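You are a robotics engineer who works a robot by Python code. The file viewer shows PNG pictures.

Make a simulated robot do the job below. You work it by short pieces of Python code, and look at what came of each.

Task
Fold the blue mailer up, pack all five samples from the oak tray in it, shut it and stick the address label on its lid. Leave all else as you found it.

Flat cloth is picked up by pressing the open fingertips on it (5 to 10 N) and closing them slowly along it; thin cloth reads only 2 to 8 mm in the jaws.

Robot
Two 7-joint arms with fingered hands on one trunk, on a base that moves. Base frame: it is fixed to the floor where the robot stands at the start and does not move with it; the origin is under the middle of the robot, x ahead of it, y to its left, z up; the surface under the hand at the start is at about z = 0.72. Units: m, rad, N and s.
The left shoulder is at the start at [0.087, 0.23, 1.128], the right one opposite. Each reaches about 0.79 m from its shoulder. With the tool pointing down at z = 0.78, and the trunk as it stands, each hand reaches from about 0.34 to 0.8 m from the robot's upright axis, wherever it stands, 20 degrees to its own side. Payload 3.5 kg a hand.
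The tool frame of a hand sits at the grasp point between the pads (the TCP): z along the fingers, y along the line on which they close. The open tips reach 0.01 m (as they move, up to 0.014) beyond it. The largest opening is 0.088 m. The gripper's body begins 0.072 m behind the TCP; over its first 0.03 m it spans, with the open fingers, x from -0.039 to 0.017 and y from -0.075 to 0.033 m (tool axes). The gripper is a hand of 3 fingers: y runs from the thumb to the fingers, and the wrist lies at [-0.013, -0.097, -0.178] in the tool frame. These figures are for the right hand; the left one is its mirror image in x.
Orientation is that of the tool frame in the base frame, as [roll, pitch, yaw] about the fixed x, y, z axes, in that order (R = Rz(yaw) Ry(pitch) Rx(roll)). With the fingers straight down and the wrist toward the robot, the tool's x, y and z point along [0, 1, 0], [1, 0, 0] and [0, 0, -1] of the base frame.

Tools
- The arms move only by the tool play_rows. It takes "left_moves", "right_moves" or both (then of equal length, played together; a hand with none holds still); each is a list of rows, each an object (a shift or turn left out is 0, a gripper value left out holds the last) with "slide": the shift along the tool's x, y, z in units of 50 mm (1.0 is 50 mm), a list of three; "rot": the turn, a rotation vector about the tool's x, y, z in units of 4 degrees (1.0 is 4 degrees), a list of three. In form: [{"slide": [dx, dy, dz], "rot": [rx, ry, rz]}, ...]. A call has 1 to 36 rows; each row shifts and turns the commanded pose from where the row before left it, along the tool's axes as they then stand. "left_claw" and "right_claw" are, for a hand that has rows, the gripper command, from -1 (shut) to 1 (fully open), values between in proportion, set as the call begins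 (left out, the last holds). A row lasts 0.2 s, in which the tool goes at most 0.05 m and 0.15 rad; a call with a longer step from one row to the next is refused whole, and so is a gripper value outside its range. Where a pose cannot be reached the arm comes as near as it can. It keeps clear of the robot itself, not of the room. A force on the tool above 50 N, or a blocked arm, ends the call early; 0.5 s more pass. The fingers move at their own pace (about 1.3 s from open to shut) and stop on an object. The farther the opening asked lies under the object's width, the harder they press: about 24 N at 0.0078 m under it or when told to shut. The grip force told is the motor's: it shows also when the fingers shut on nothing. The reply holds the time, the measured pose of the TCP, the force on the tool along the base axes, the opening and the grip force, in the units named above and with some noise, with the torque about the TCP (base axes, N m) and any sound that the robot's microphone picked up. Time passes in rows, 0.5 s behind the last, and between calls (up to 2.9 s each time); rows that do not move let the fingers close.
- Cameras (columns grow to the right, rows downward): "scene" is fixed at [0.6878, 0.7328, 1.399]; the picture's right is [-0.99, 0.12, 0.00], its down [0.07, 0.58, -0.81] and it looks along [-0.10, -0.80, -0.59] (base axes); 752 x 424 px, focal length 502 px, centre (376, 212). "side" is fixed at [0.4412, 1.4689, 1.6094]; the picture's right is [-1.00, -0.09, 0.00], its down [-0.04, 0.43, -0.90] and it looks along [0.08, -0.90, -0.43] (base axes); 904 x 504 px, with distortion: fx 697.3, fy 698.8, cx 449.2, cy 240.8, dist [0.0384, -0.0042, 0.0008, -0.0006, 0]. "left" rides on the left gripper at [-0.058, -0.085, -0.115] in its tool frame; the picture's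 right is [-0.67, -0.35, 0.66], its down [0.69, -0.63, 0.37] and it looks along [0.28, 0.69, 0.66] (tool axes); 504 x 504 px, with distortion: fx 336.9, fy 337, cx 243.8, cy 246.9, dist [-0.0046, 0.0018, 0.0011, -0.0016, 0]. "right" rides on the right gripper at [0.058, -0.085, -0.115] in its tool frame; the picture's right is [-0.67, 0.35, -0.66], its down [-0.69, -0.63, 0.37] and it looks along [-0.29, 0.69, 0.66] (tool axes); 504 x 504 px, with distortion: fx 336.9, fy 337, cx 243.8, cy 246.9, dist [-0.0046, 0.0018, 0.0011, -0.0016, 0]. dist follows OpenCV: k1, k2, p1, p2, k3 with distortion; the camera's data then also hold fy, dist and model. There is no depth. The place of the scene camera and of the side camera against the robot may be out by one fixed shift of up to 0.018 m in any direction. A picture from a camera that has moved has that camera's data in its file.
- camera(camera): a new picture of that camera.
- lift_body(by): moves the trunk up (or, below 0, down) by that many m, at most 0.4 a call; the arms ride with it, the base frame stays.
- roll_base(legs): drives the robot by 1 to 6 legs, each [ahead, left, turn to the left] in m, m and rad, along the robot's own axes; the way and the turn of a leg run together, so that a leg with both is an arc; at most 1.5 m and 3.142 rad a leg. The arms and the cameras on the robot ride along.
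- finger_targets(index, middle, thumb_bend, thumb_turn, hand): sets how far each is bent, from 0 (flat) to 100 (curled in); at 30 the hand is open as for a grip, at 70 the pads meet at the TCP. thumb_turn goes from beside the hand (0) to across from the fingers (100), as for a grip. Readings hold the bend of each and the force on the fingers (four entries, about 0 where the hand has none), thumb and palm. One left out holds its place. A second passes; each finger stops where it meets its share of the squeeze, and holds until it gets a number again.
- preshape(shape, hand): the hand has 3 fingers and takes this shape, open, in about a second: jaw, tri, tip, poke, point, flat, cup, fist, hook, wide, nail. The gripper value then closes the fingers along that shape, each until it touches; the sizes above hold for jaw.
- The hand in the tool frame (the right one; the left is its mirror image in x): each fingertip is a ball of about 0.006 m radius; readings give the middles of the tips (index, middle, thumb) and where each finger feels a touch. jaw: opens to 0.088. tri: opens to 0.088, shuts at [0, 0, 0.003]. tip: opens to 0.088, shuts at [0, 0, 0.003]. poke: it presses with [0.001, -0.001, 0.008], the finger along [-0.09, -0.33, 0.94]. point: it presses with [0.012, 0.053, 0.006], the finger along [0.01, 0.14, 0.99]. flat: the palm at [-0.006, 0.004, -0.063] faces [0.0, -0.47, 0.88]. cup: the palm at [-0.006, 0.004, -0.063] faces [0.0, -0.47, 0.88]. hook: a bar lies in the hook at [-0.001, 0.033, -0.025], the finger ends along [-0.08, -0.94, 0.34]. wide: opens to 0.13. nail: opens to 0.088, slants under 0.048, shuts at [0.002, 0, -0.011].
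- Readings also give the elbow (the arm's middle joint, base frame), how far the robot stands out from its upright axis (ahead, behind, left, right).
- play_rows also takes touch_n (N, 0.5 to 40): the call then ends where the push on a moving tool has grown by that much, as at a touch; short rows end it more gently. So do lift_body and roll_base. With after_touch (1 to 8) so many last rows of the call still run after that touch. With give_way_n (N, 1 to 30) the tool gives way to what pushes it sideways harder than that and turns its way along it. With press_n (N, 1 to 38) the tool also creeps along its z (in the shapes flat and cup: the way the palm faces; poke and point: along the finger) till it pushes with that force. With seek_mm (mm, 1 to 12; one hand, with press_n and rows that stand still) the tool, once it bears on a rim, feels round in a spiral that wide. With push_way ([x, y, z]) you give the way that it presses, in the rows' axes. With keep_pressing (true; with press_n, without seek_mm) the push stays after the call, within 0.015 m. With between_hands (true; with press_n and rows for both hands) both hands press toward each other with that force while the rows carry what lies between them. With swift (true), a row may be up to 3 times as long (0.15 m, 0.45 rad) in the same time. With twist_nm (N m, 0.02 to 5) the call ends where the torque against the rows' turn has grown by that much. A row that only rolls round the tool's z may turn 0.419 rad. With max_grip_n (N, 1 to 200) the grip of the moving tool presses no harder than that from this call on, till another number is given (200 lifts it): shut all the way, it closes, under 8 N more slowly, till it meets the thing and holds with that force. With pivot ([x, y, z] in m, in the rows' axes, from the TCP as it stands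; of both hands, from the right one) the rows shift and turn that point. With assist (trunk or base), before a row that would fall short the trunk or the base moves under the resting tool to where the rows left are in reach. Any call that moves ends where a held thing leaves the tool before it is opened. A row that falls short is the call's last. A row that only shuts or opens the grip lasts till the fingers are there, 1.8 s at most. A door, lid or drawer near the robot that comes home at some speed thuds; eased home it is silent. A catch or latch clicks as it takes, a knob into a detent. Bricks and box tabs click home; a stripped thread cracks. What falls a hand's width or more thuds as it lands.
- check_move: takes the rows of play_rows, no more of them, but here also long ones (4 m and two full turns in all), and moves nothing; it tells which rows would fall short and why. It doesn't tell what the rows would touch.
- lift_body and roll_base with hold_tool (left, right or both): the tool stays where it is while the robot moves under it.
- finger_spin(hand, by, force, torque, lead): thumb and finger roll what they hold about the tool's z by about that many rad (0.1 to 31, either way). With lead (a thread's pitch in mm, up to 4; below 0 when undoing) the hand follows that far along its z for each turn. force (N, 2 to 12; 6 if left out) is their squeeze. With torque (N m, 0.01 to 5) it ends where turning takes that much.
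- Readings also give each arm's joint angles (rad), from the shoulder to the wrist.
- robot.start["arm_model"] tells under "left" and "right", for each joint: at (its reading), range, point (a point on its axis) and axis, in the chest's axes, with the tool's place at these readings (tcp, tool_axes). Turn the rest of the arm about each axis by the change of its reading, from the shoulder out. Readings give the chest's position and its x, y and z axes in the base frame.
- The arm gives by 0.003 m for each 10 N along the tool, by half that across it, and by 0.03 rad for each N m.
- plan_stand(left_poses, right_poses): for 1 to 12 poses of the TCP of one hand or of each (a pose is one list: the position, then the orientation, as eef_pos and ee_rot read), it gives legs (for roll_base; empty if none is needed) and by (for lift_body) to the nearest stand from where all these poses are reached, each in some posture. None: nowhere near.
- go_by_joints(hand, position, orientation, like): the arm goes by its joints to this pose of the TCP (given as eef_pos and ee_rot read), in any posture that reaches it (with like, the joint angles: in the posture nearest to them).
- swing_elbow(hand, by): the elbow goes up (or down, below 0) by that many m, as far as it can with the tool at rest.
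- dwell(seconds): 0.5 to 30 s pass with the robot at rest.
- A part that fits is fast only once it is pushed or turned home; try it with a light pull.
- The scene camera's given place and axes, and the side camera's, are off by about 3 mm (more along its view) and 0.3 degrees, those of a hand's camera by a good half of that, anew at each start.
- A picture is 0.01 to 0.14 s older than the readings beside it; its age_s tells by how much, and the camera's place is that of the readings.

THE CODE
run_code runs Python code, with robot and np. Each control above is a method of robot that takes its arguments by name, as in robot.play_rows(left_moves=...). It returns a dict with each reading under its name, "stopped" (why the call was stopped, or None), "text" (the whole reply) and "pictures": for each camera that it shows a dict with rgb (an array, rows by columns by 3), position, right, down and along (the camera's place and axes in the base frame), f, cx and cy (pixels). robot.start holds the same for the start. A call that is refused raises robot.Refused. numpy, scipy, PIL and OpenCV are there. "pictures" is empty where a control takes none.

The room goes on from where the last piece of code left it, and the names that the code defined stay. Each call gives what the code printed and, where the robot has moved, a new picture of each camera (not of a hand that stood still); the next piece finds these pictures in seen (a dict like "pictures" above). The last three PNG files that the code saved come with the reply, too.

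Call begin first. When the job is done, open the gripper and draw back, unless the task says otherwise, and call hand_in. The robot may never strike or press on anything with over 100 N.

Request:
begin()

```text
The code runs in /workdir/runs/start0.
t: 0.0
left_eef_pos: [0.456, -0.0651, 1.132]
left_ee_rot: [-3.14, -0.001, 1.57]
left_ft_force: [-0.5, 1.1, -0.3]
left_wrist_torque: [0.0, 0.02, 0.01]
left_grip_width: 0.0878
left_gripper_force: 0.0
left_shape: jaw
left_bend: [30.0, 30.0, 30.0, 97.0]
left_finger forces: [0.0, 0.0, 0.0, 0.0, 0.0, 0.0]
left_fingertips: [[-0.0045, 0.0489, 0.0023], [0.0088, 0.0502, 0.0024], [0.0012, -0.0496, 0.0008]]
left_joint angles: [2.402, 0.637, -1.457, 1.698, 2.152, -1.789, 2.143]
left_elbow: [0.3235, 0.234, 1.3171]
right_eef_pos: [0.363, -0.4137, 0.9402]
right_ee_rot: [-3.14, 0.001, 1.572]
right_ft_force: [0.5, 0.5, -0.6]
right_wrist_torque: [0.02, 0.0, -0.01]
right_grip_width: 0.0874
right_gripper_force: 0.0
right_shape: jaw
right_bend: [30.0, 30.0, 30.0, 97.0]
right_finger forces: [0.0, 0.0, 0.0, 0.0, 0.1, 0.0]
right_fingertips: [[0.0048, 0.0487, 0.0026], [-0.0088, 0.0504, 0.0033], [0.0006, -0.05, 0.0019]]
right_joint angles: [0.375, 2.564, -0.799, 2.412, 0.703, -0.086, 1.621]
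right_elbow: [0.0759, -0.4224, 1.3391]
trunk travel left (down, up): [-0.184, 0.27]
robot x, y, heading: [-0.0005, -0.001, -0.001]
stands out: [0.522, 0.23, 0.304, 0.5]
chest position: [0.0314, -0.001, 1.1048]
chest axes: [[0.9809, 0.0003, -0.1947], [0.0, 1.0, 0.0015], [0.1947, -0.0014, 0.9809]]
at 0 s; pictures: scene, right, left, side
```

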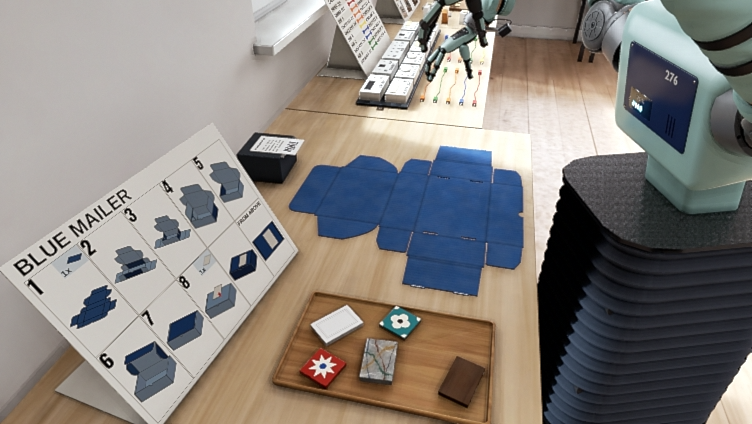

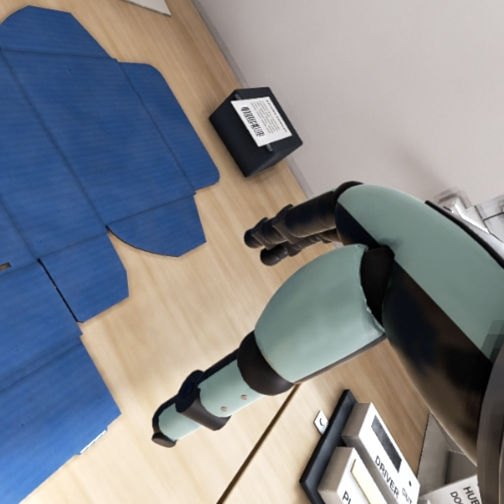

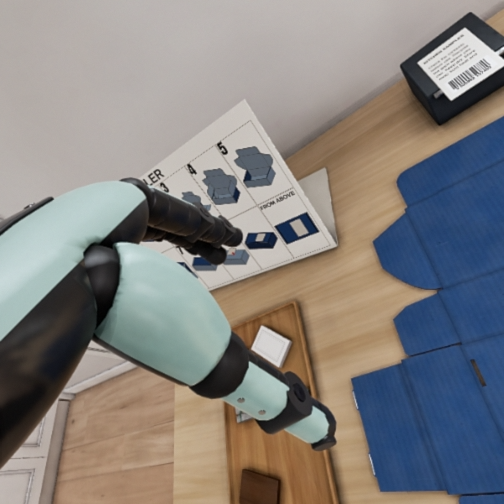

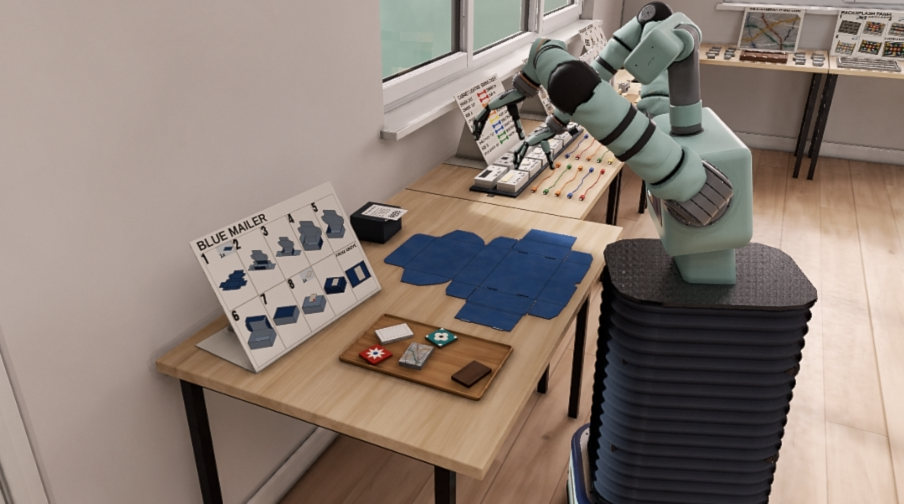

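```python
import numpy as np, cv2
from PIL import Image
print(robot.start.keys())
P=robot.start['pictures']
for k,v in P.items():
    print(k,{a:(b if a!='rgb' else b.shape) for a,b in v.items()})
def crop(p,box,name,s=4):
    im=Image.fromarray(p['rgb']).crop(box)
    im=im.resize((int(im.width*s),int(im.height*s)),Image.BICUBIC); im.save(name)
crop(P['scene'],(0,110,310,424),'a.png',4)
crop(P['scene'],(230,120,540,310),'b.png',4)
print(robot.start['arm_model'])
```

```text
dict_keys(['stopped', 'text', 't', 'left_eef_pos', 'left_ee_rot', 'left_ft_force', 'left_wrist_torque', 'left_grip_width', 'left_gripper_force', 'left_shape', 'left_bend', 'left_finger forces', 'left_fingertips', 'left_joint angles', 'left_elbow', 'right_eef_pos', 'right_ee_rot', 'right_ft_force', 'right_wrist_torque', 'right_grip_width', 'right_gripper_force', 'right_shape', 'right_bend', 'right_finger forces', 'right_fingertips', 'right_joint angles', 'right_elbow', 'trunk travel left (down, up)', 'robot x, y, heading', 'stands out', 'chest position', 'chest axes', 'pictures', 'arm_model'])
scene {'position': array([0.6878, 0.7328, 1.399 ]), 'right': array([-0.9927,  0.1203,  0.    ]), 'down': array([ 0.0708,  0.5844, -0.8084]), 'along': array([-0.0973, -0.8025, -0.5887]), 'f': 501.6, 'cx': 376.0, 'cy': 212.0, 'age_s': 0.08, 'rgb': (424, 752, 3)}
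right {'position': array([ 0.2768, -0.3547,  1.0561]), 'right': array([ 0.3515, -0.6689,  0.6551]), 'down': array([-0.6287, -0.6871, -0.3641]), 'along': array([ 0.6937, -0.2838, -0.662 ]), 'f': 336.9, 'cx': 243.8, 'cy': 246.9, 'fy': 337.0, 'dist': array([-0.0046,  0.0018,  0.0011, -0.0016,  0.    ]), 'model': 'radial', 'age_s': 0.098, 'rgb': (504, 504, 3)}
left {'position': array([ 0.3724, -0.1225,  1.2484]), 'right': array([-0.3486, -0.6689, -0.6566]), 'down': array([-0.6296,  0.686 , -0.3647]), 'along': array([ 0.6943,  0.2862, -0.6602]), 'f': 336.9, 'cx': 243.8, 'cy': 246.9, 'fy': 337.0, 'dist': array([-0.0046,  0.0018,  0.0011, -0.0016,  0.    ]), 'model': 'radial', 'age_s': 0.076, 'rgb': (504, 504, 3)}
side {'position': array([0.4412, 1.4689, 1.6094]), 'right': array([-0.9959, -0.0901,  0.    ]), 'down': array([-0.0387,  0.4279, -0.903 ]), 'along': array([ 0.0814, -0.8993, -0.4297]), 'f': 697.3, 'cx': 449.2, 'cy': 240.8, 'fy': 698.8, 'dist': array([ 0.0384, -0.0042,  0.0008, -0.0006,  0.    ]), 'model': 'radial', 'age_s': 0.1, 'rgb': (504, 904, 3)}
{'left': {'at': [2.40227, 0.63722, -1.45718, 1.69821, 2.15269, -1.78844, 2.14274], 'range': [[-1.15192, 2.96706], [-0.40143, 2.56563], [-2.56563, 2.56563], [0.03491, 2.51327], [-2.86234, 2.86234], [-2.86234, 2.86234], [-3.00197, 3.00197]], 'point': [[0.0369, 0.1746, 0.0005], [0.0502, 0.2318, 0.0336], [0.1075, 0.2418, 0.1027], [0.245, 0.2366, 0.2649], [0.2688, 0.1451, 0.2808], [0.2796, -0.0486, 0.2676], [0.3207, -0.0487, 0.231]], 'axis': [[0.0005, -0.9558, -0.2941], [-0.7407, -0.198, 0.642], [-0.6338, -0.111, -0.7655], [0.7612, 0.0863, -0.6427], [-0.0557, 0.9962, 0.0678], [-0.8576, 0.4686, -0.2123], [-0.747, 0.0015, 0.6649]], 'slides': [False, False, False, False, False, False, False], 'tcp': [0.4095, -0.0616, 0.1123], 'tool_axes':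 [[0.0004, 1.0, -0.0019], [0.9805, 0.0, 0.1964], [0.1964, -0.0019, -0.9805]]}, 'right': {'at': [0.37437, 2.56389, -0.79849, 2.41187, 0.70319, -0.08639, 1.62054], 'range': [[-1.15192, 2.96706], [-0.40143, 2.56563], [-2.56563, 2.56563], [0.03491, 2.51327], [-2.86234, 2.86234], [-2.86234, 2.86234], [-3.00197, 3.00197]], 'point': [[0.0368, -0.1714, 0.001], [0.044, -0.2384, 0.0024], [0.0227, -0.2888, 0.0743], [-0.0025, -0.4212, 0.2389], [0.0793, -0.4363, 0.1911], [0.2238, -0.4221, 0.0618], [0.2649, -0.4222, 0.0253]], 'axis': [[-0.0011, -0.9549, 0.2969], [-0.9298, -0.1083, -0.3517], [-0.236, -0.5579, 0.7956], [0.469, 0.6517, 0.5961], [0.7433, 0.0733, -0.6649], [0.9487, 0.0444, 0.3132], [0.7468, -0.0014, -0.665]], 'slides': [False, False, False, False, False, False, False], 'tcp': [0.3537, -0.4097, -0.0936], 'tool_axes': [[-0.0006, 1.0, -0.0027], [0.9806, 0.0011, 0.1962], [0.1962, -0.0025, -0.9806]]}}
at 0 s; pictures: a.png, b.png
```

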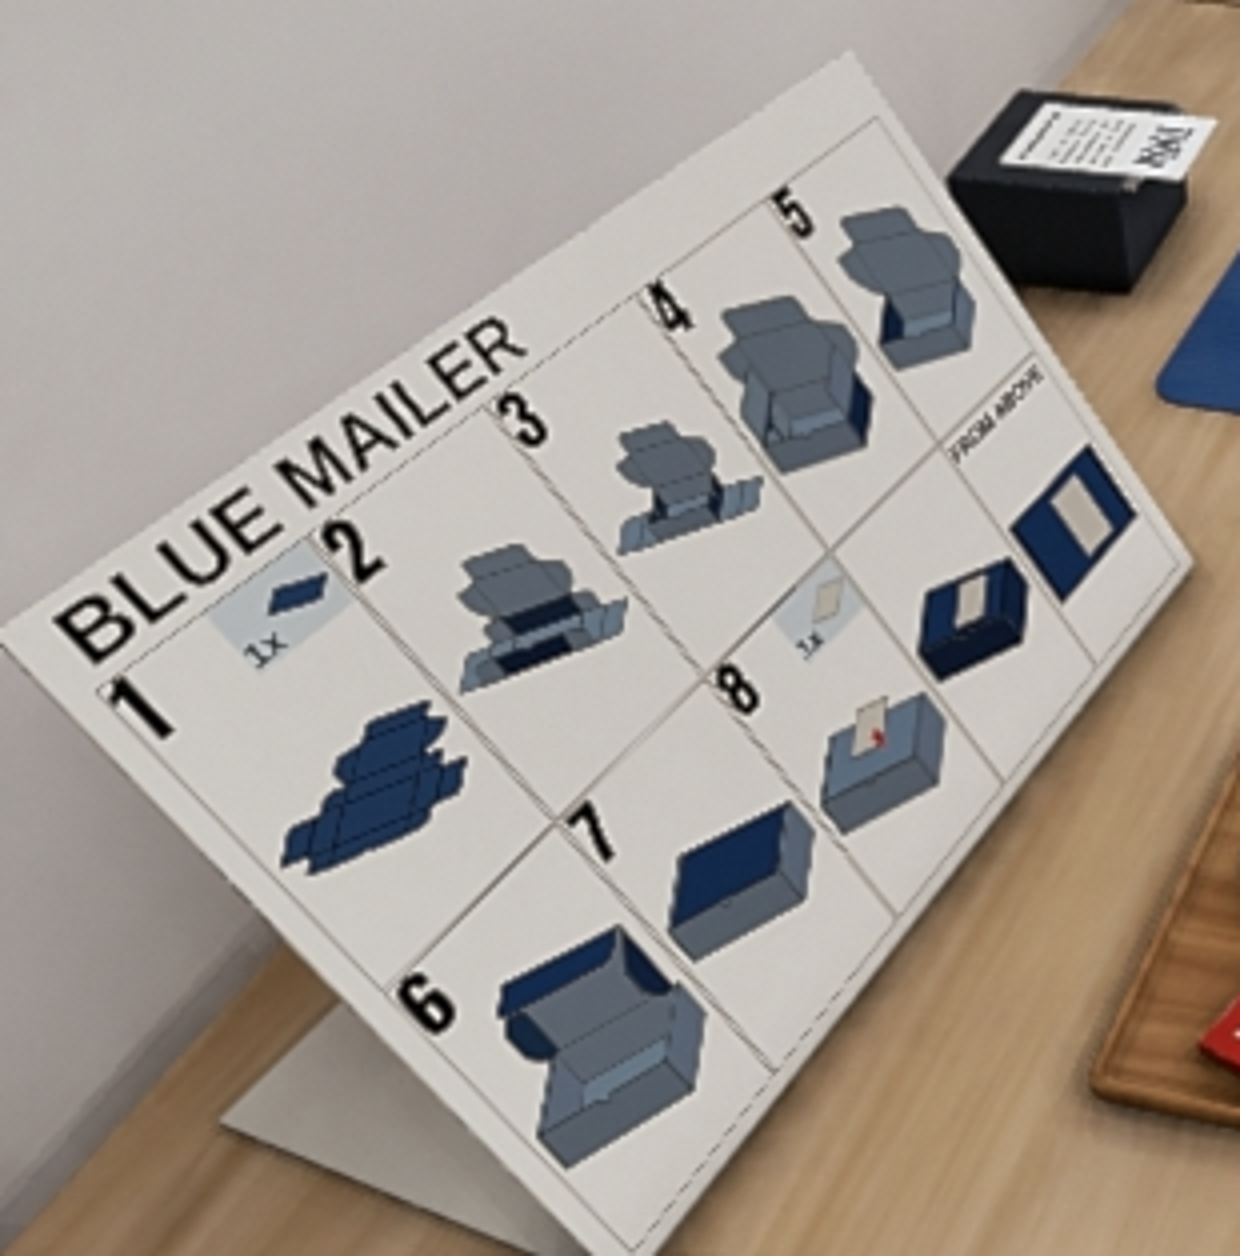

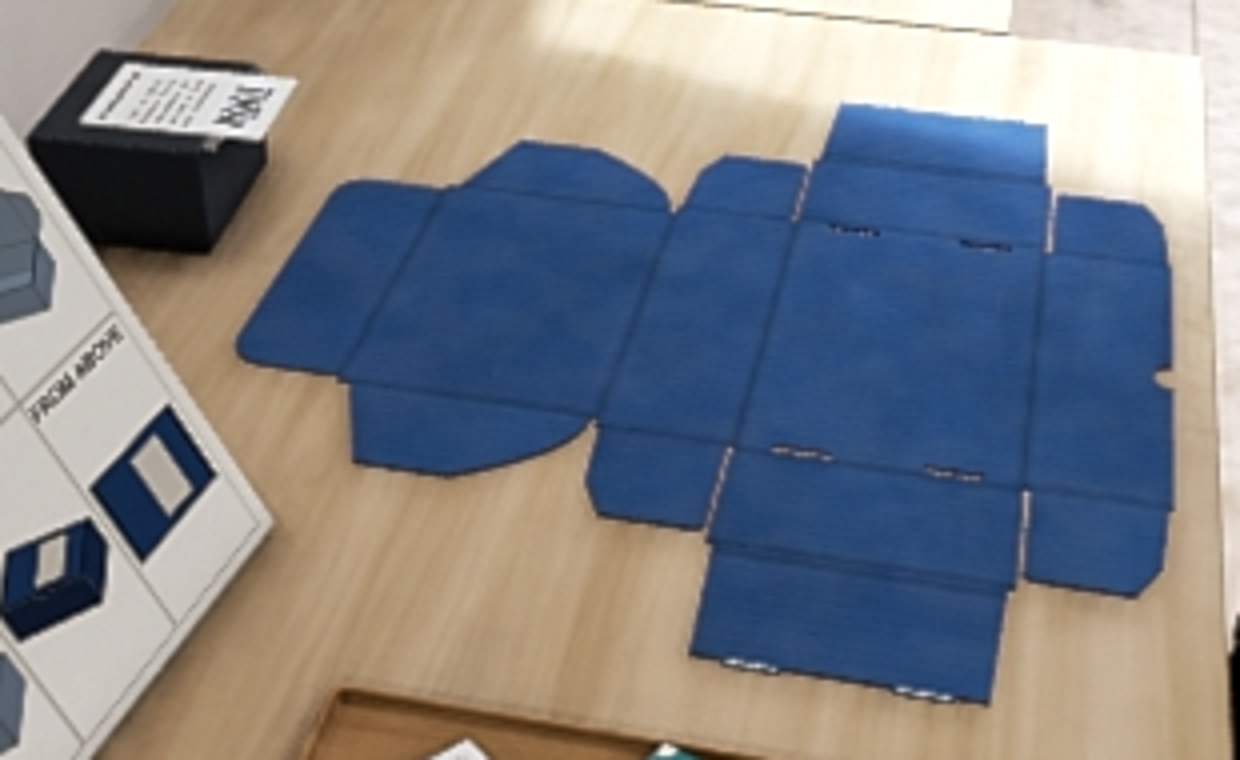

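```python
import time
from scipy.spatial.transform import Rotation as Rot
def camK(p):
    return np.array([[p['f'],0,p['cx']],[0,p.get('fy',p['f']),p['cy']],[0,0,1.]]), np.array(p.get('dist',np.zeros(5)),float)
def camR(p): return np.array([p['right'],p['down'],p['along']],float)
def proj(p,X):
    X=np.atleast_2d(np.array(X,float)); K,d=camK(p)
    Xc=(X-p['position'])@camR(p).T
    x=Xc[:,0]/Xc[:,2]; y=Xc[:,1]/Xc[:,2]; r2=x*x+y*y
    k=1+d[0]*r2+d[1]*r2*r2
    xd=x*k+2*d[2]*x*y+d[3]*(r2+2*x*x); yd=y*k+d[2]*(r2+2*y*y)+2*d[3]*x*y
    uv=np.stack([K[0,0]*xd+K[0,2],K[1,1]*yd+K[1,2]],1)
    uv[Xc[:,2]<=0.005]=-1e4
    uv[r2>2.5]=-1e4
    return uv
def ray(p,uv):
    K,d=camK(p)
    n=cv2.undistortPoints(np.array(uv,float).reshape(-1,1,2),K,d).reshape(-1,2)
    D=np.c_[n,np.ones(len(n))]@camR(p)
    return D/np.linalg.norm(D,axis=1,keepdims=True)
def onz(p,uv,z):
    D=ray(p,uv); t=(z-p['position'][2])/D[:,2]
    return p['position']+D*t[:,None]
def tri(obs):
    A=np.zeros((3,3));b=np.zeros(3)
    for p,uv in obs:
        d=ray(p,uv)[0]; M=np.eye(3)-np.outer(d,d); A+=M; b+=M@p['position']
    X=np.linalg.solve(A,b)
    return X,[np.round(proj(p,X)[0]-np.array(uv),1) for p,uv in obs]
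def ortho(p,xr,yr,z,name=None,res=0.0005,grid=0.05):
    # image: up = +x, left=+y
    xs=np.arange(xr[1],xr[0],-res); ys=np.arange(yr[1],yr[0],-res)
    Y,X=np.meshgrid(ys,xs)
    uv=proj(p,np.c_[X.ravel(),Y.ravel(),np.full(X.size,z)]).astype(np.float32)
    im=cv2.remap(p['rgb'],uv[:,0].reshape(X.shape),uv[:,1].reshape(X.shape),cv2.INTER_CUBIC)
    im=np.ascontiguousarray(im)
    if grid:
        ov=im.copy()
        for x in np.arange(np.ceil(xr[0]/grid)*grid,xr[1],grid):
            r=int(round((xr[1]-x)/res)); cv2.line(ov,(0,r),(im.shape[1],r),(255,255,0),1); cv2.putText(im,'%.2f'%x,(2,r-2),0,0.45,(255,0,0),1);cv2.putText(ov,'%.2f'%x,(2,r-2),0,0.45,(255,0,0),1)
        for y in np.arange(np.ceil(yr[0]/grid)*grid,yr[1],grid):
            c=int(round((yr[1]-y)/res)); cv2.line(ov,(c,0),(c,im.shape[0]),(255,255,0),1); cv2.putText(im,'%.2f'%y,(c+2,12),0,0.45,(255,0,0),1);cv2.putText(ov,'%.2f'%y,(c+2,12),0,0.45,(255,0,0),1)
        im=cv2.addWeighted(ov,0.35,im,0.65,0)
    if name: Image.fromarray(im).save(name)
    return im
ortho(P['scene'],(0.25,1.0),(-0.5,0.5),0.72,'a.png',res=0.0008)
ortho(P['right'],(0.25,1.0),(-0.5,0.5),0.72,'b.png',res=0.0008)
ortho(P['left'],(0.25,1.0),(-0.5,0.5),0.72,'c.png',res=0.0008);
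```

```text
at 0 s; pictures: a.png, b.png, c.png
```

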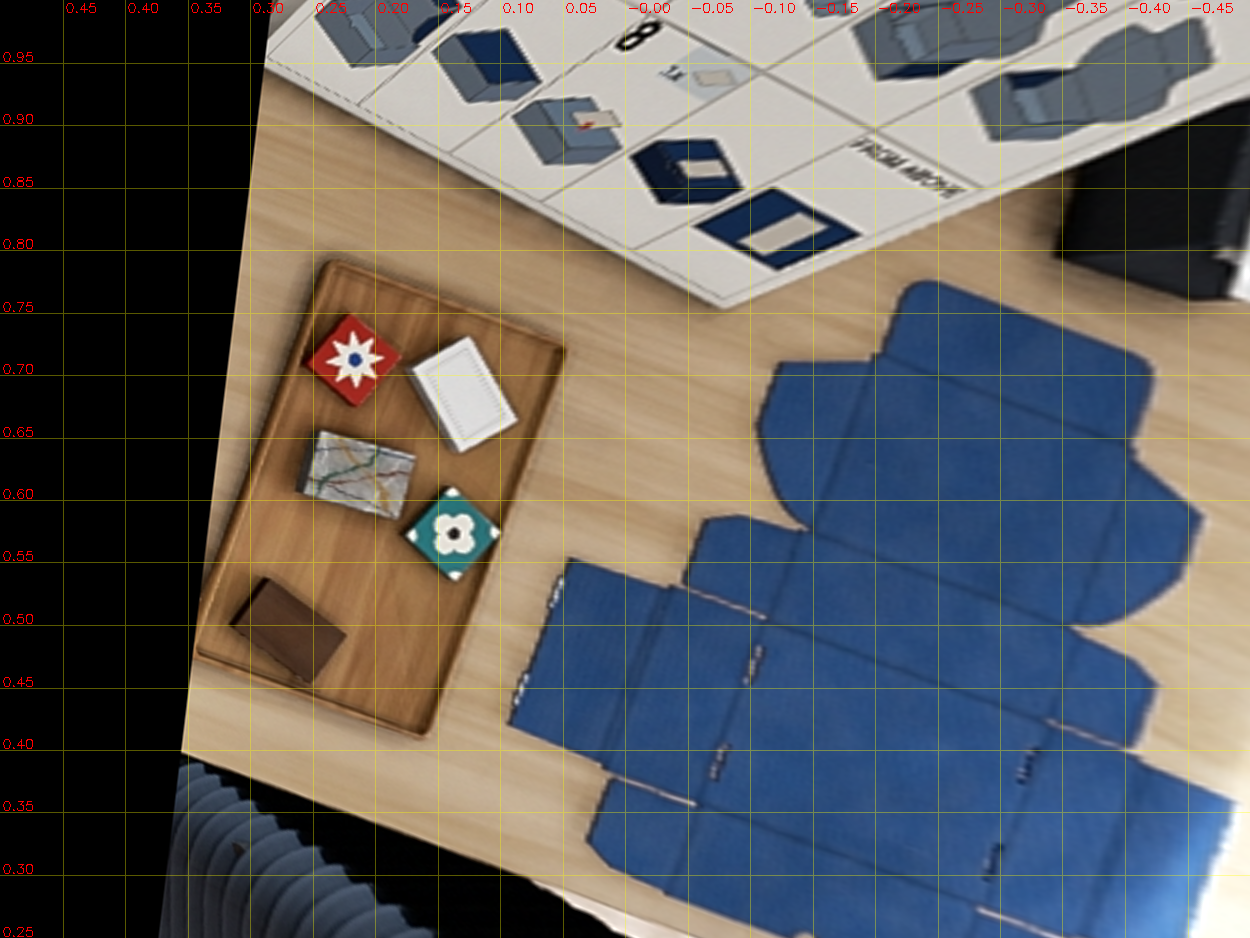

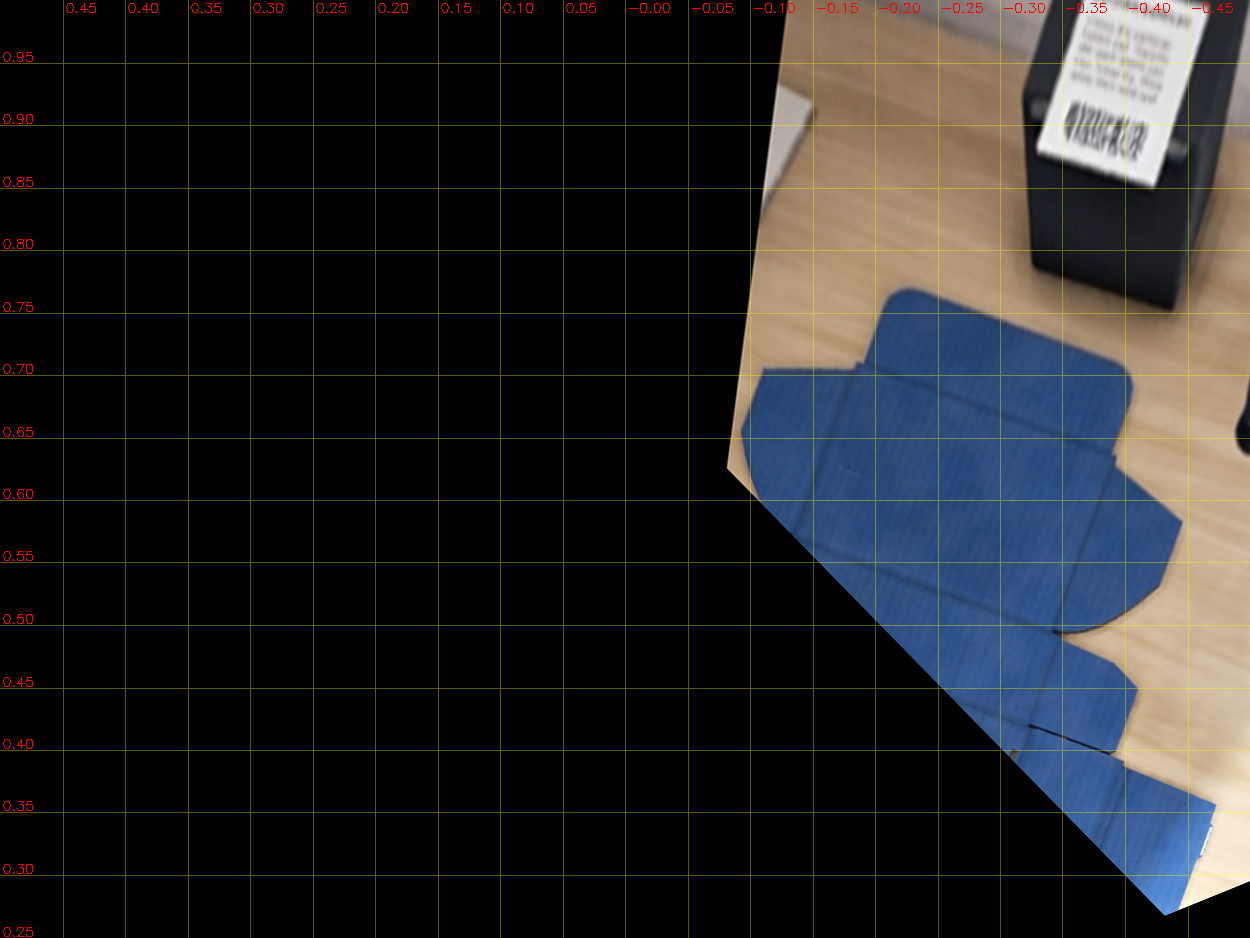

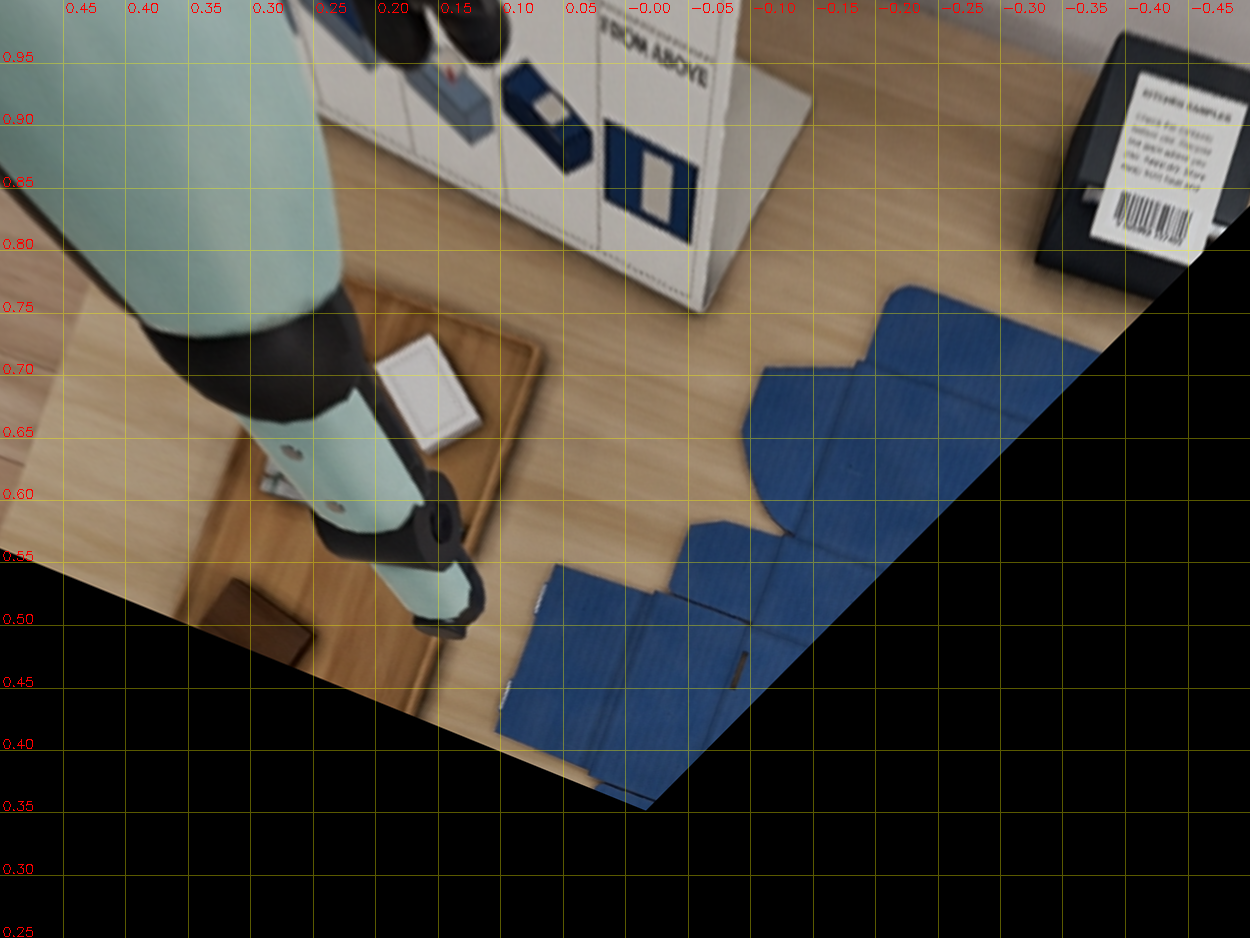

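```python
S=dict(robot.start)
PIC=dict(robot.start['pictures'])
HN={'L':'left','R':'right'}
np.set_printoptions(precision=4,suppress=True,linewidth=160)
def upd(r):
    for k,v in r.items():
        if k=='pictures':
            PIC.update(v)
        else: S[k]=v
    return r
def pose(h):
    n=HN[h]; return np.array(S[n+'_eef_pos'],float), Rot.from_euler('xyz',S[n+'_ee_rot']).as_matrix()
def Rz(a): return Rot.from_euler('z',a,degrees=True).as_matrix()
def Ry(a): return Rot.from_euler('y',a,degrees=True).as_matrix()
def Rx(a): return Rot.from_euler('x',a,degrees=True).as_matrix()
RD=np.array([[0,1,0],[1,0,0],[0,0,-1.]]).T
def eul(R): return list(map(float,Rot.from_matrix(R).as_euler('xyz')))
def rows_of(start,poses):
    p,R=start; out=[]
    for q,Q in poses:
        out.append({'slide':list(map(float,R.T@(q-p)/0.05)),'rot':list(map(float,Rot.from_matrix(R.T@Q).as_rotvec()/np.radians(4)))})
        p,R=q,Q
    return out
def interp(a,b,n):
    rv=Rot.from_matrix(a[1].T@b[1]).as_rotvec()
    return [(a[0]+(b[0]-a[0])*i/n, a[1]@Rot.from_rotvec(rv*i/n).as_matrix()) for i in range(1,n+1)]
def nsteps(a,b,ds,dr):
    return max(1,int(np.ceil(np.linalg.norm(b[0]-a[0])/ds)),int(np.ceil(Rot.from_matrix(a[1].T@b[1]).magnitude()/dr)))
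def st(hs='LR'):
    for h in hs:
        n=HN[h]
        print(h,np.array(S[n+'_eef_pos']),np.round(np.degrees(S[n+'_ee_rot']),1),'F',S[n+'_ft_force'],'w',S[n+'_grip_width'],S[n+'_shape'],'ff',S[n+'_finger forces'],'q',np.round(S[n+'_joint angles'],2))
def chk(h,targets,start=None):
    r=robot.check_move(**{HN[h]+'_moves':rows_of(start or pose(h),targets)})
    return r['text']
print(robot.start['text'])
print(chk('L',[(np.array([0.62,0.2,1.0]),Rz(-20)@Ry(-20)@RD)]))
print([m for m in dir(robot) if not m.startswith('_')])
```

```text
t: 0.0
left_eef_pos: [0.456, -0.0651, 1.132]
left_ee_rot: [-3.14, -0.001, 1.57]
left_ft_force: [-0.5, 1.1, -0.3]
left_wrist_torque: [0.0, 0.02, 0.01]
left_grip_width: 0.0878
left_gripper_force: 0.0
left_shape: jaw
left_bend: [30.0, 30.0, 30.0, 97.0]
left_finger forces: [0.0, 0.0, 0.0, 0.0, 0.0, 0.0]
left_fingertips: [[-0.0045, 0.0489, 0.0023], [0.0088, 0.0502, 0.0024], [0.0012, -0.0496, 0.0008]]
left_joint angles: [2.402, 0.637, -1.457, 1.698, 2.152, -1.789, 2.143]
left_elbow: [0.3235, 0.234, 1.3171]
right_eef_pos: [0.363, -0.4137, 0.9402]
right_ee_rot: [-3.14, 0.001, 1.572]
right_ft_force: [0.5, 0.5, -0.6]
right_wrist_torque: [0.02, 0.0, -0.01]
right_grip_width: 0.0874
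right_gripper_force: 0.0
right_shape: jaw
right_bend: [30.0, 30.0, 30.0, 97.0]
right_finger forces: [0.0, 0.0, 0.0, 0.0, 0.1, 0.0]
right_fingertips: [[0.0048, 0.0487, 0.0026], [-0.0088, 0.0504, 0.0033], [0.0006, -0.05, 0.0019]]
right_joint angles: [0.375, 2.564, -0.799, 2.412, 0.703, -0.086, 1.621]
right_elbow: [0.0759, -0.4224, 1.3391]
trunk travel left (down, up): [-0.184, 0.27]
robot x, y, heading: [-0.0005, -0.001, -0.001]
stands out: [0.522, 0.23, 0.304, 0.5]
chest position: [0.0314, -0.001, 1.1048]
chest axes: [[0.9809, 0.0003, -0.1947], [0.0, 1.0, 0.0015], [0.1947, -0.0014, 0.9809]]
every row is in reach
left fingertips at the last pose, as now bent (base frame): [[0.663, 0.181, 1.017], [0.669, 0.193, 1.016], [0.577, 0.217, 0.984]]
['Refused', 'start']
at 0 s; pictures: scene, side
```

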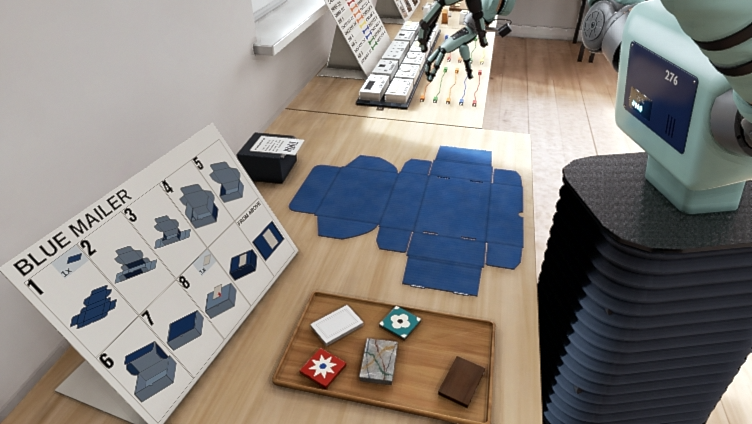

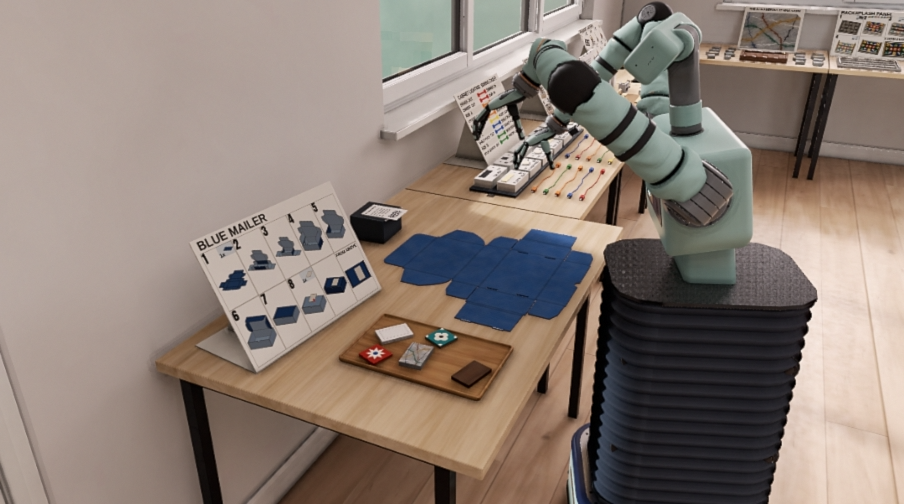

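```python
def play(L=None,R=None,start=None,quiet=False,**kw):
    """L,R: lists of poses"""
    rows={}
    for h,ps in (('L',L),('R',R)):
        if ps is not None:
            s=(start or {}).get(h) or pose(h)
            rows[HN[h]+'_moves']=rows_of(s,ps)
    n=max(len(v) for v in rows.values())
    for k in rows:
        rows[k]+= [{'slide':[0,0,0],'rot':[0,0,0]}]*(n-len(rows[k]))
    for i in range(0,n,36):
        r=upd(robot.play_rows(**{k:v[i:i+36] for k,v in rows.items()},**kw))
        if r['stopped']:
            if not quiet: print('STOPPED:',r['stopped'])
            extra(r); break
        extra(r)
    return r
def extra(r):
    keys=tuple(k+':' for k in robot.start.keys())
    for l in r['text'].split('\n'):
        if l.strip() and not l.startswith(keys): print('  >>',l)
def mv(L=None,R=None,ds=0.03,dr=0.1,**kw):
    T={h:t for h,t in (('L',L),('R',R)) if t is not None}
    T={h:(np.array(t[0],float),t[1] if t[1] is not None else pose(h)[1]) for h,t in T.items()}
    n=max(nsteps(pose(h),t,ds,dr) for h,t in T.items())
    return play(**{h:interp(pose(h),t,n) for h,t in T.items()},**kw)
def cam(n):
    r=robot.camera(camera=n); upd(r); return PIC[n]
mv(L=([0.62,0.2,1.02],Rz(-35)@Ry(-15)@RD))
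st()
crop(cam('left'),(0,0,504,504),'a.png',2.5)
```

```text
>> left joints allow a turn about the tool's z of: [1.745, -1.92]
L [0.6234 0.1993 1.0215] [164.9   0.   55.2] F [1.1, -0.4, 0.5] w 0.0878 jaw ff [0.1, 0.1, 0.0, 0.0, 0.0, 0.0] q [ 1.52  1.31 -1.12  1.7   1.75 -0.85  0.44]
R [ 0.3626 -0.4116  0.94  ] [-179.9    0.1   90.1] F [0.4, -0.6, 0.0] w 0.0874 jaw ff [0.1, 0.0, 0.0, 0.0, 0.0, 0.0] q [ 0.37  2.57 -0.8   2.41  0.7  -0.08  1.62]
at 3 s; pictures: scene, left, side, a.png
```

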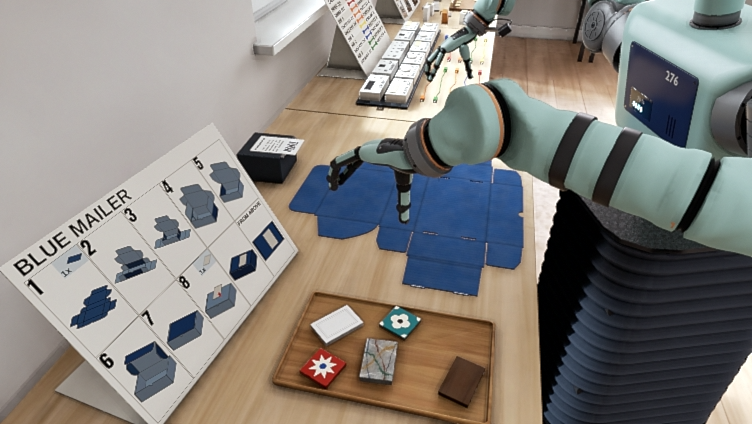

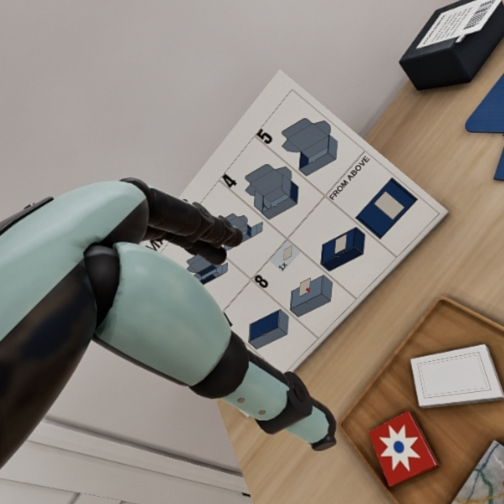

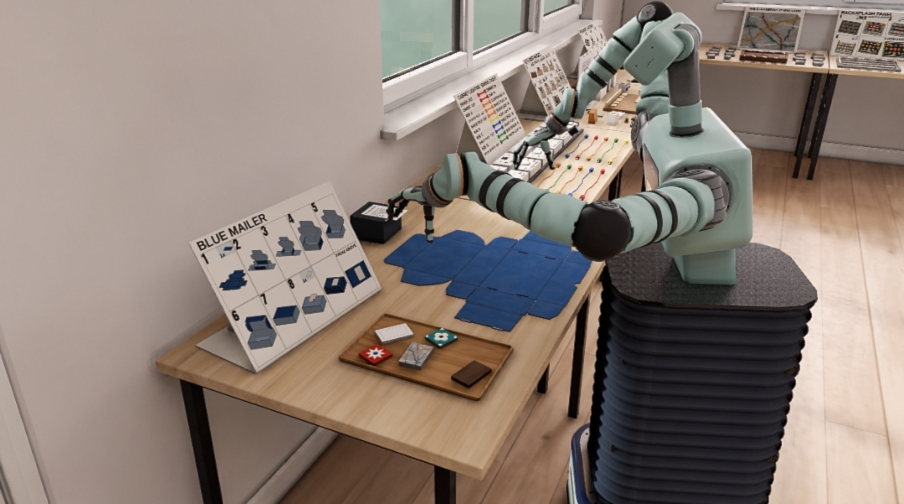

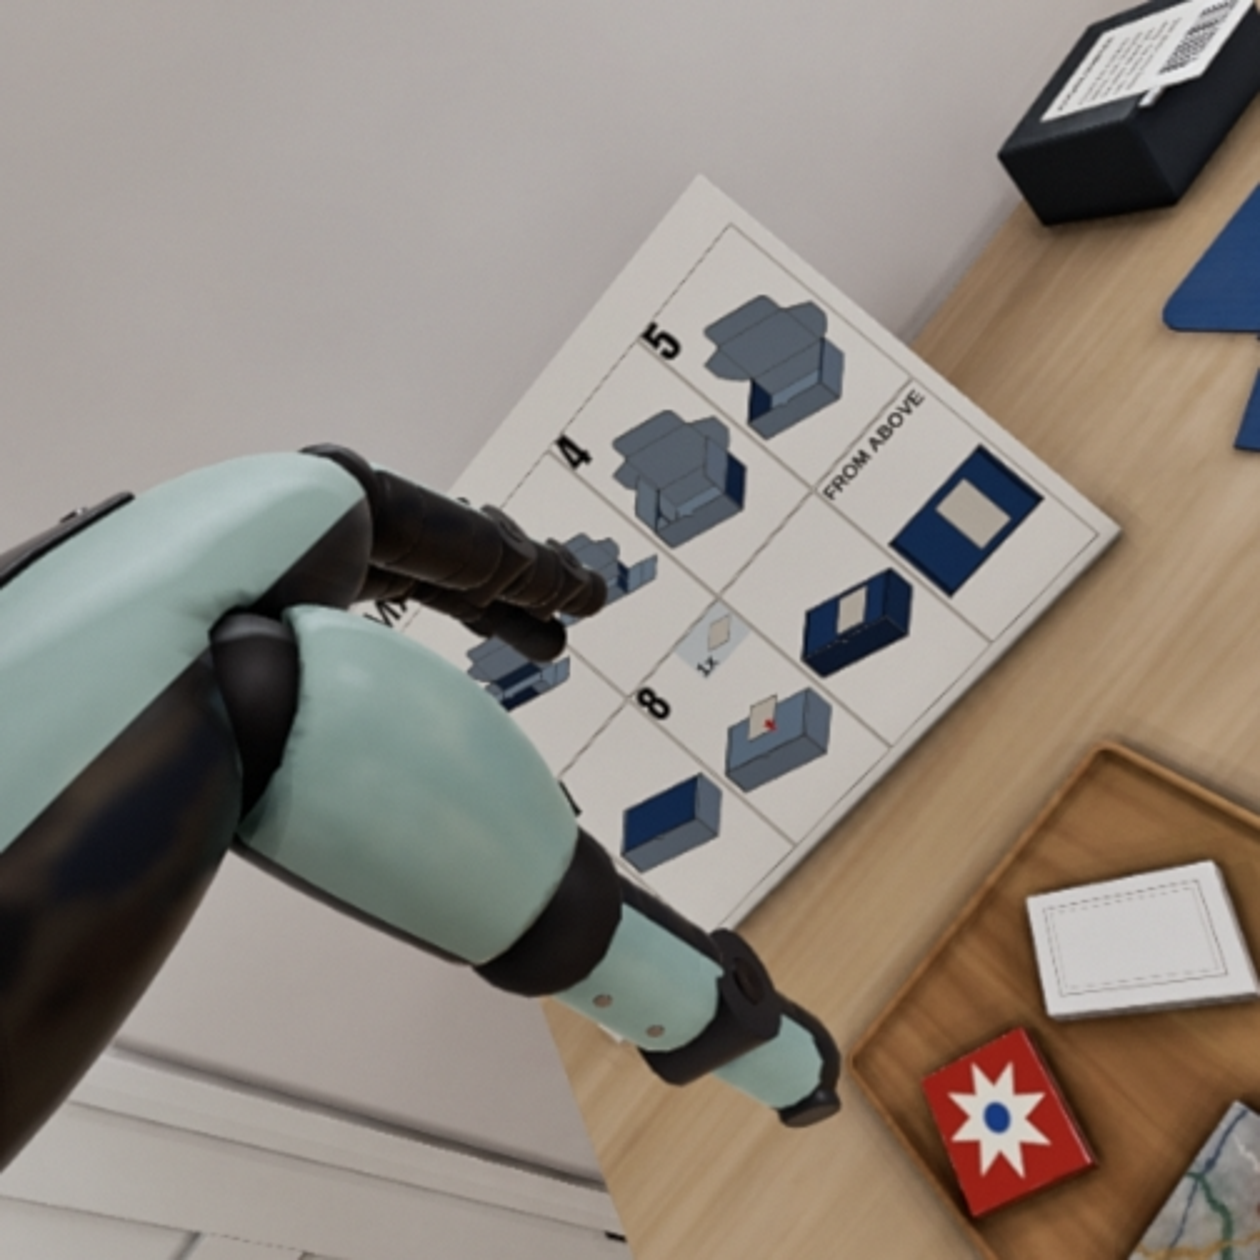

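```python
mv(L=([0.72,0.33,0.99],Rz(-18)@Ry(-20)@RD))
st('L')
p=cam('left')
# rectify card
crop(p,(150,0,504,354),'a.png',3.5)
```

```text
>> left joints allow a turn about the tool's z of: [0.873, 0.0]
L [0.7178 0.3318 0.9902] [159.8   0.   72. ] F [0.3, -0.5, 0.2] w 0.0878 jaw ff [0.0, 0.1, 0.0, 0.1, 0.0, 0.1] q [ 1.4   1.23 -1.07  1.26  1.73 -0.7   0.22]
at 5 s; pictures: scene, left, side, a.png
```

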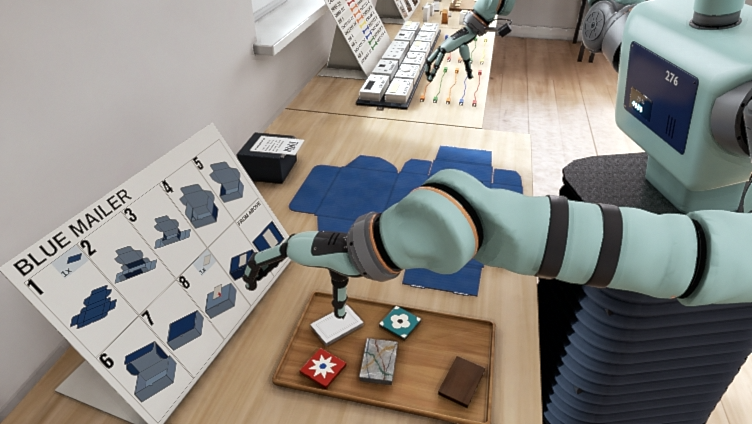

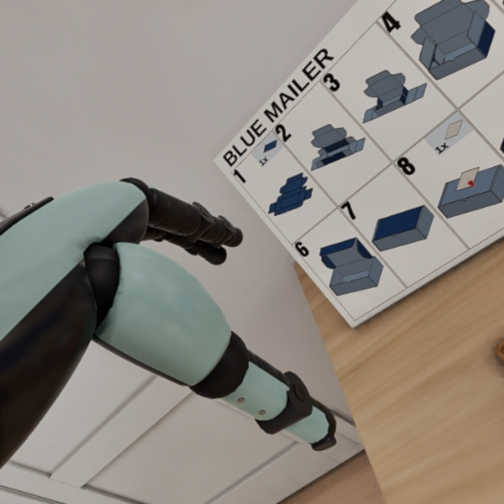

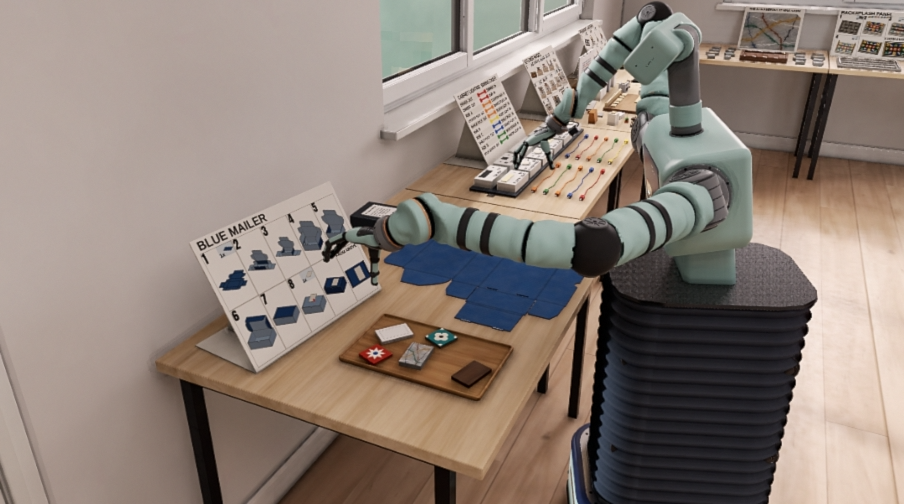

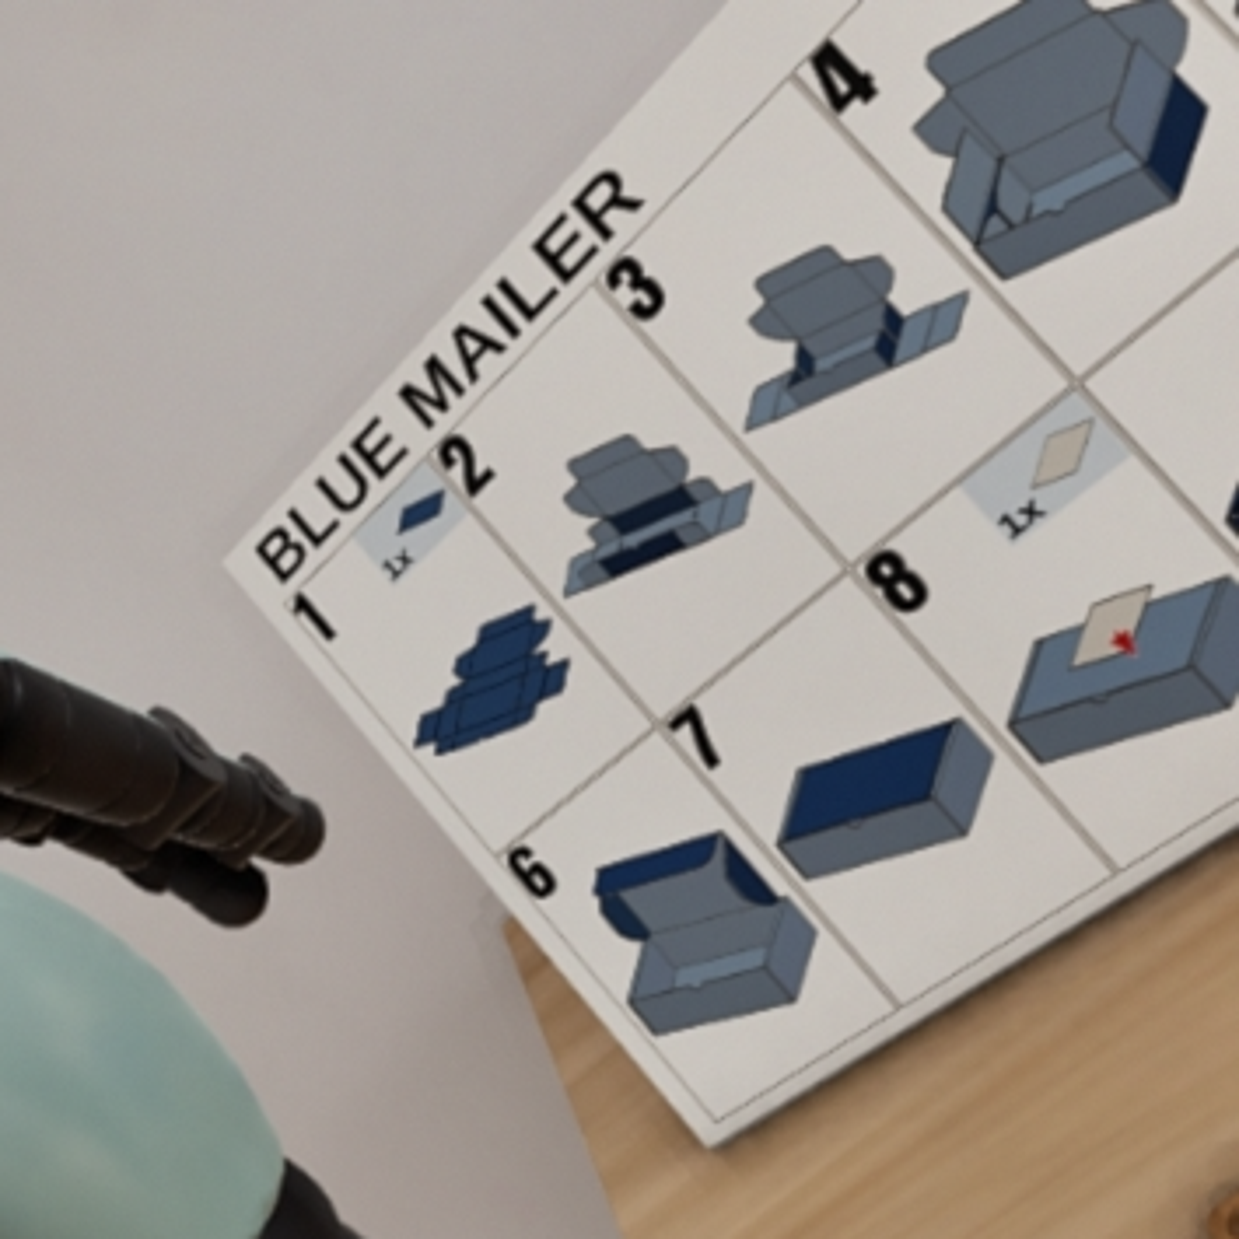

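```python
mv(L=([0.48,0.15,1.0],Rz(-20)@RD))
r=upd(robot.roll_base(legs=[[-0.094,0.0,0.0],[0,0,np.radians(-20)]]))
print(r['text'])
```

```text
>> left joints allow a turn about the tool's z of: [1.745, -1.92]
t: 10.2
left_eef_pos: [0.4077, -0.022, 0.9991]
left_ee_rot: [-3.136, 0.001, 0.875]
left_ft_force: [-0.5, 0.4, 0.7]
left_wrist_torque: [-0.02, 0.01, 0.01]
left_grip_width: 0.0878
left_gripper_force: 0.0
left_shape: jaw
left_bend: [30.0, 30.0, 30.0, 97.0]
left_finger forces: [0.1, 0.0, 0.0, 0.0, 0.1, 0.1]
left_fingertips: [[-0.0045, 0.0489, 0.0023], [0.0088, 0.0502, 0.0024], [0.0012, -0.0496, 0.0008]]
left_joint angles: [1.71, 1.347, -1.251, 2.239, 1.658, -1.37, 1.44]
left_elbow: [0.3258, 0.3382, 1.1864]
right_eef_pos: [0.1079, -0.5098, 0.9408]
right_ee_rot: [-3.138, 0.002, 1.225]
right_ft_force: [-0.2, -0.6, 0.0]
right_wrist_torque: [0.04, 0.03, 0.02]
right_grip_width: 0.0875
right_gripper_force: 0.1
right_shape: jaw
right_bend: [30.0, 30.0, 30.0, 97.0]
right_finger forces: [0.1, 0.0, 0.1, 0.0, 0.0, 0.1]
right_fingertips: [[0.0048, 0.0487, 0.0026], [-0.0088, 0.0504, 0.0033], [0.0006, -0.05, 0.0019]]
right_joint angles: [0.368, 2.557, -0.796, 2.409, 0.703, -0.089, 1.62]
right_elbow: [-0.1669, -0.4254, 1.3363]
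trunk travel left (down, up): [-0.185, 0.269]
robot x, y, heading: [-0.0939, -0.0001, -0.344]
stands out: [0.544, 0.265, 0.526, 0.499]
chest position: [-0.0639, -0.0112, 1.1059]
chest axes: [[0.9229, -0.3327, -0.1936], [0.3392, 0.9407, 0.0002], [0.182, -0.0658, 0.9811]]
at 10 s; pictures: scene, right, left, side
```

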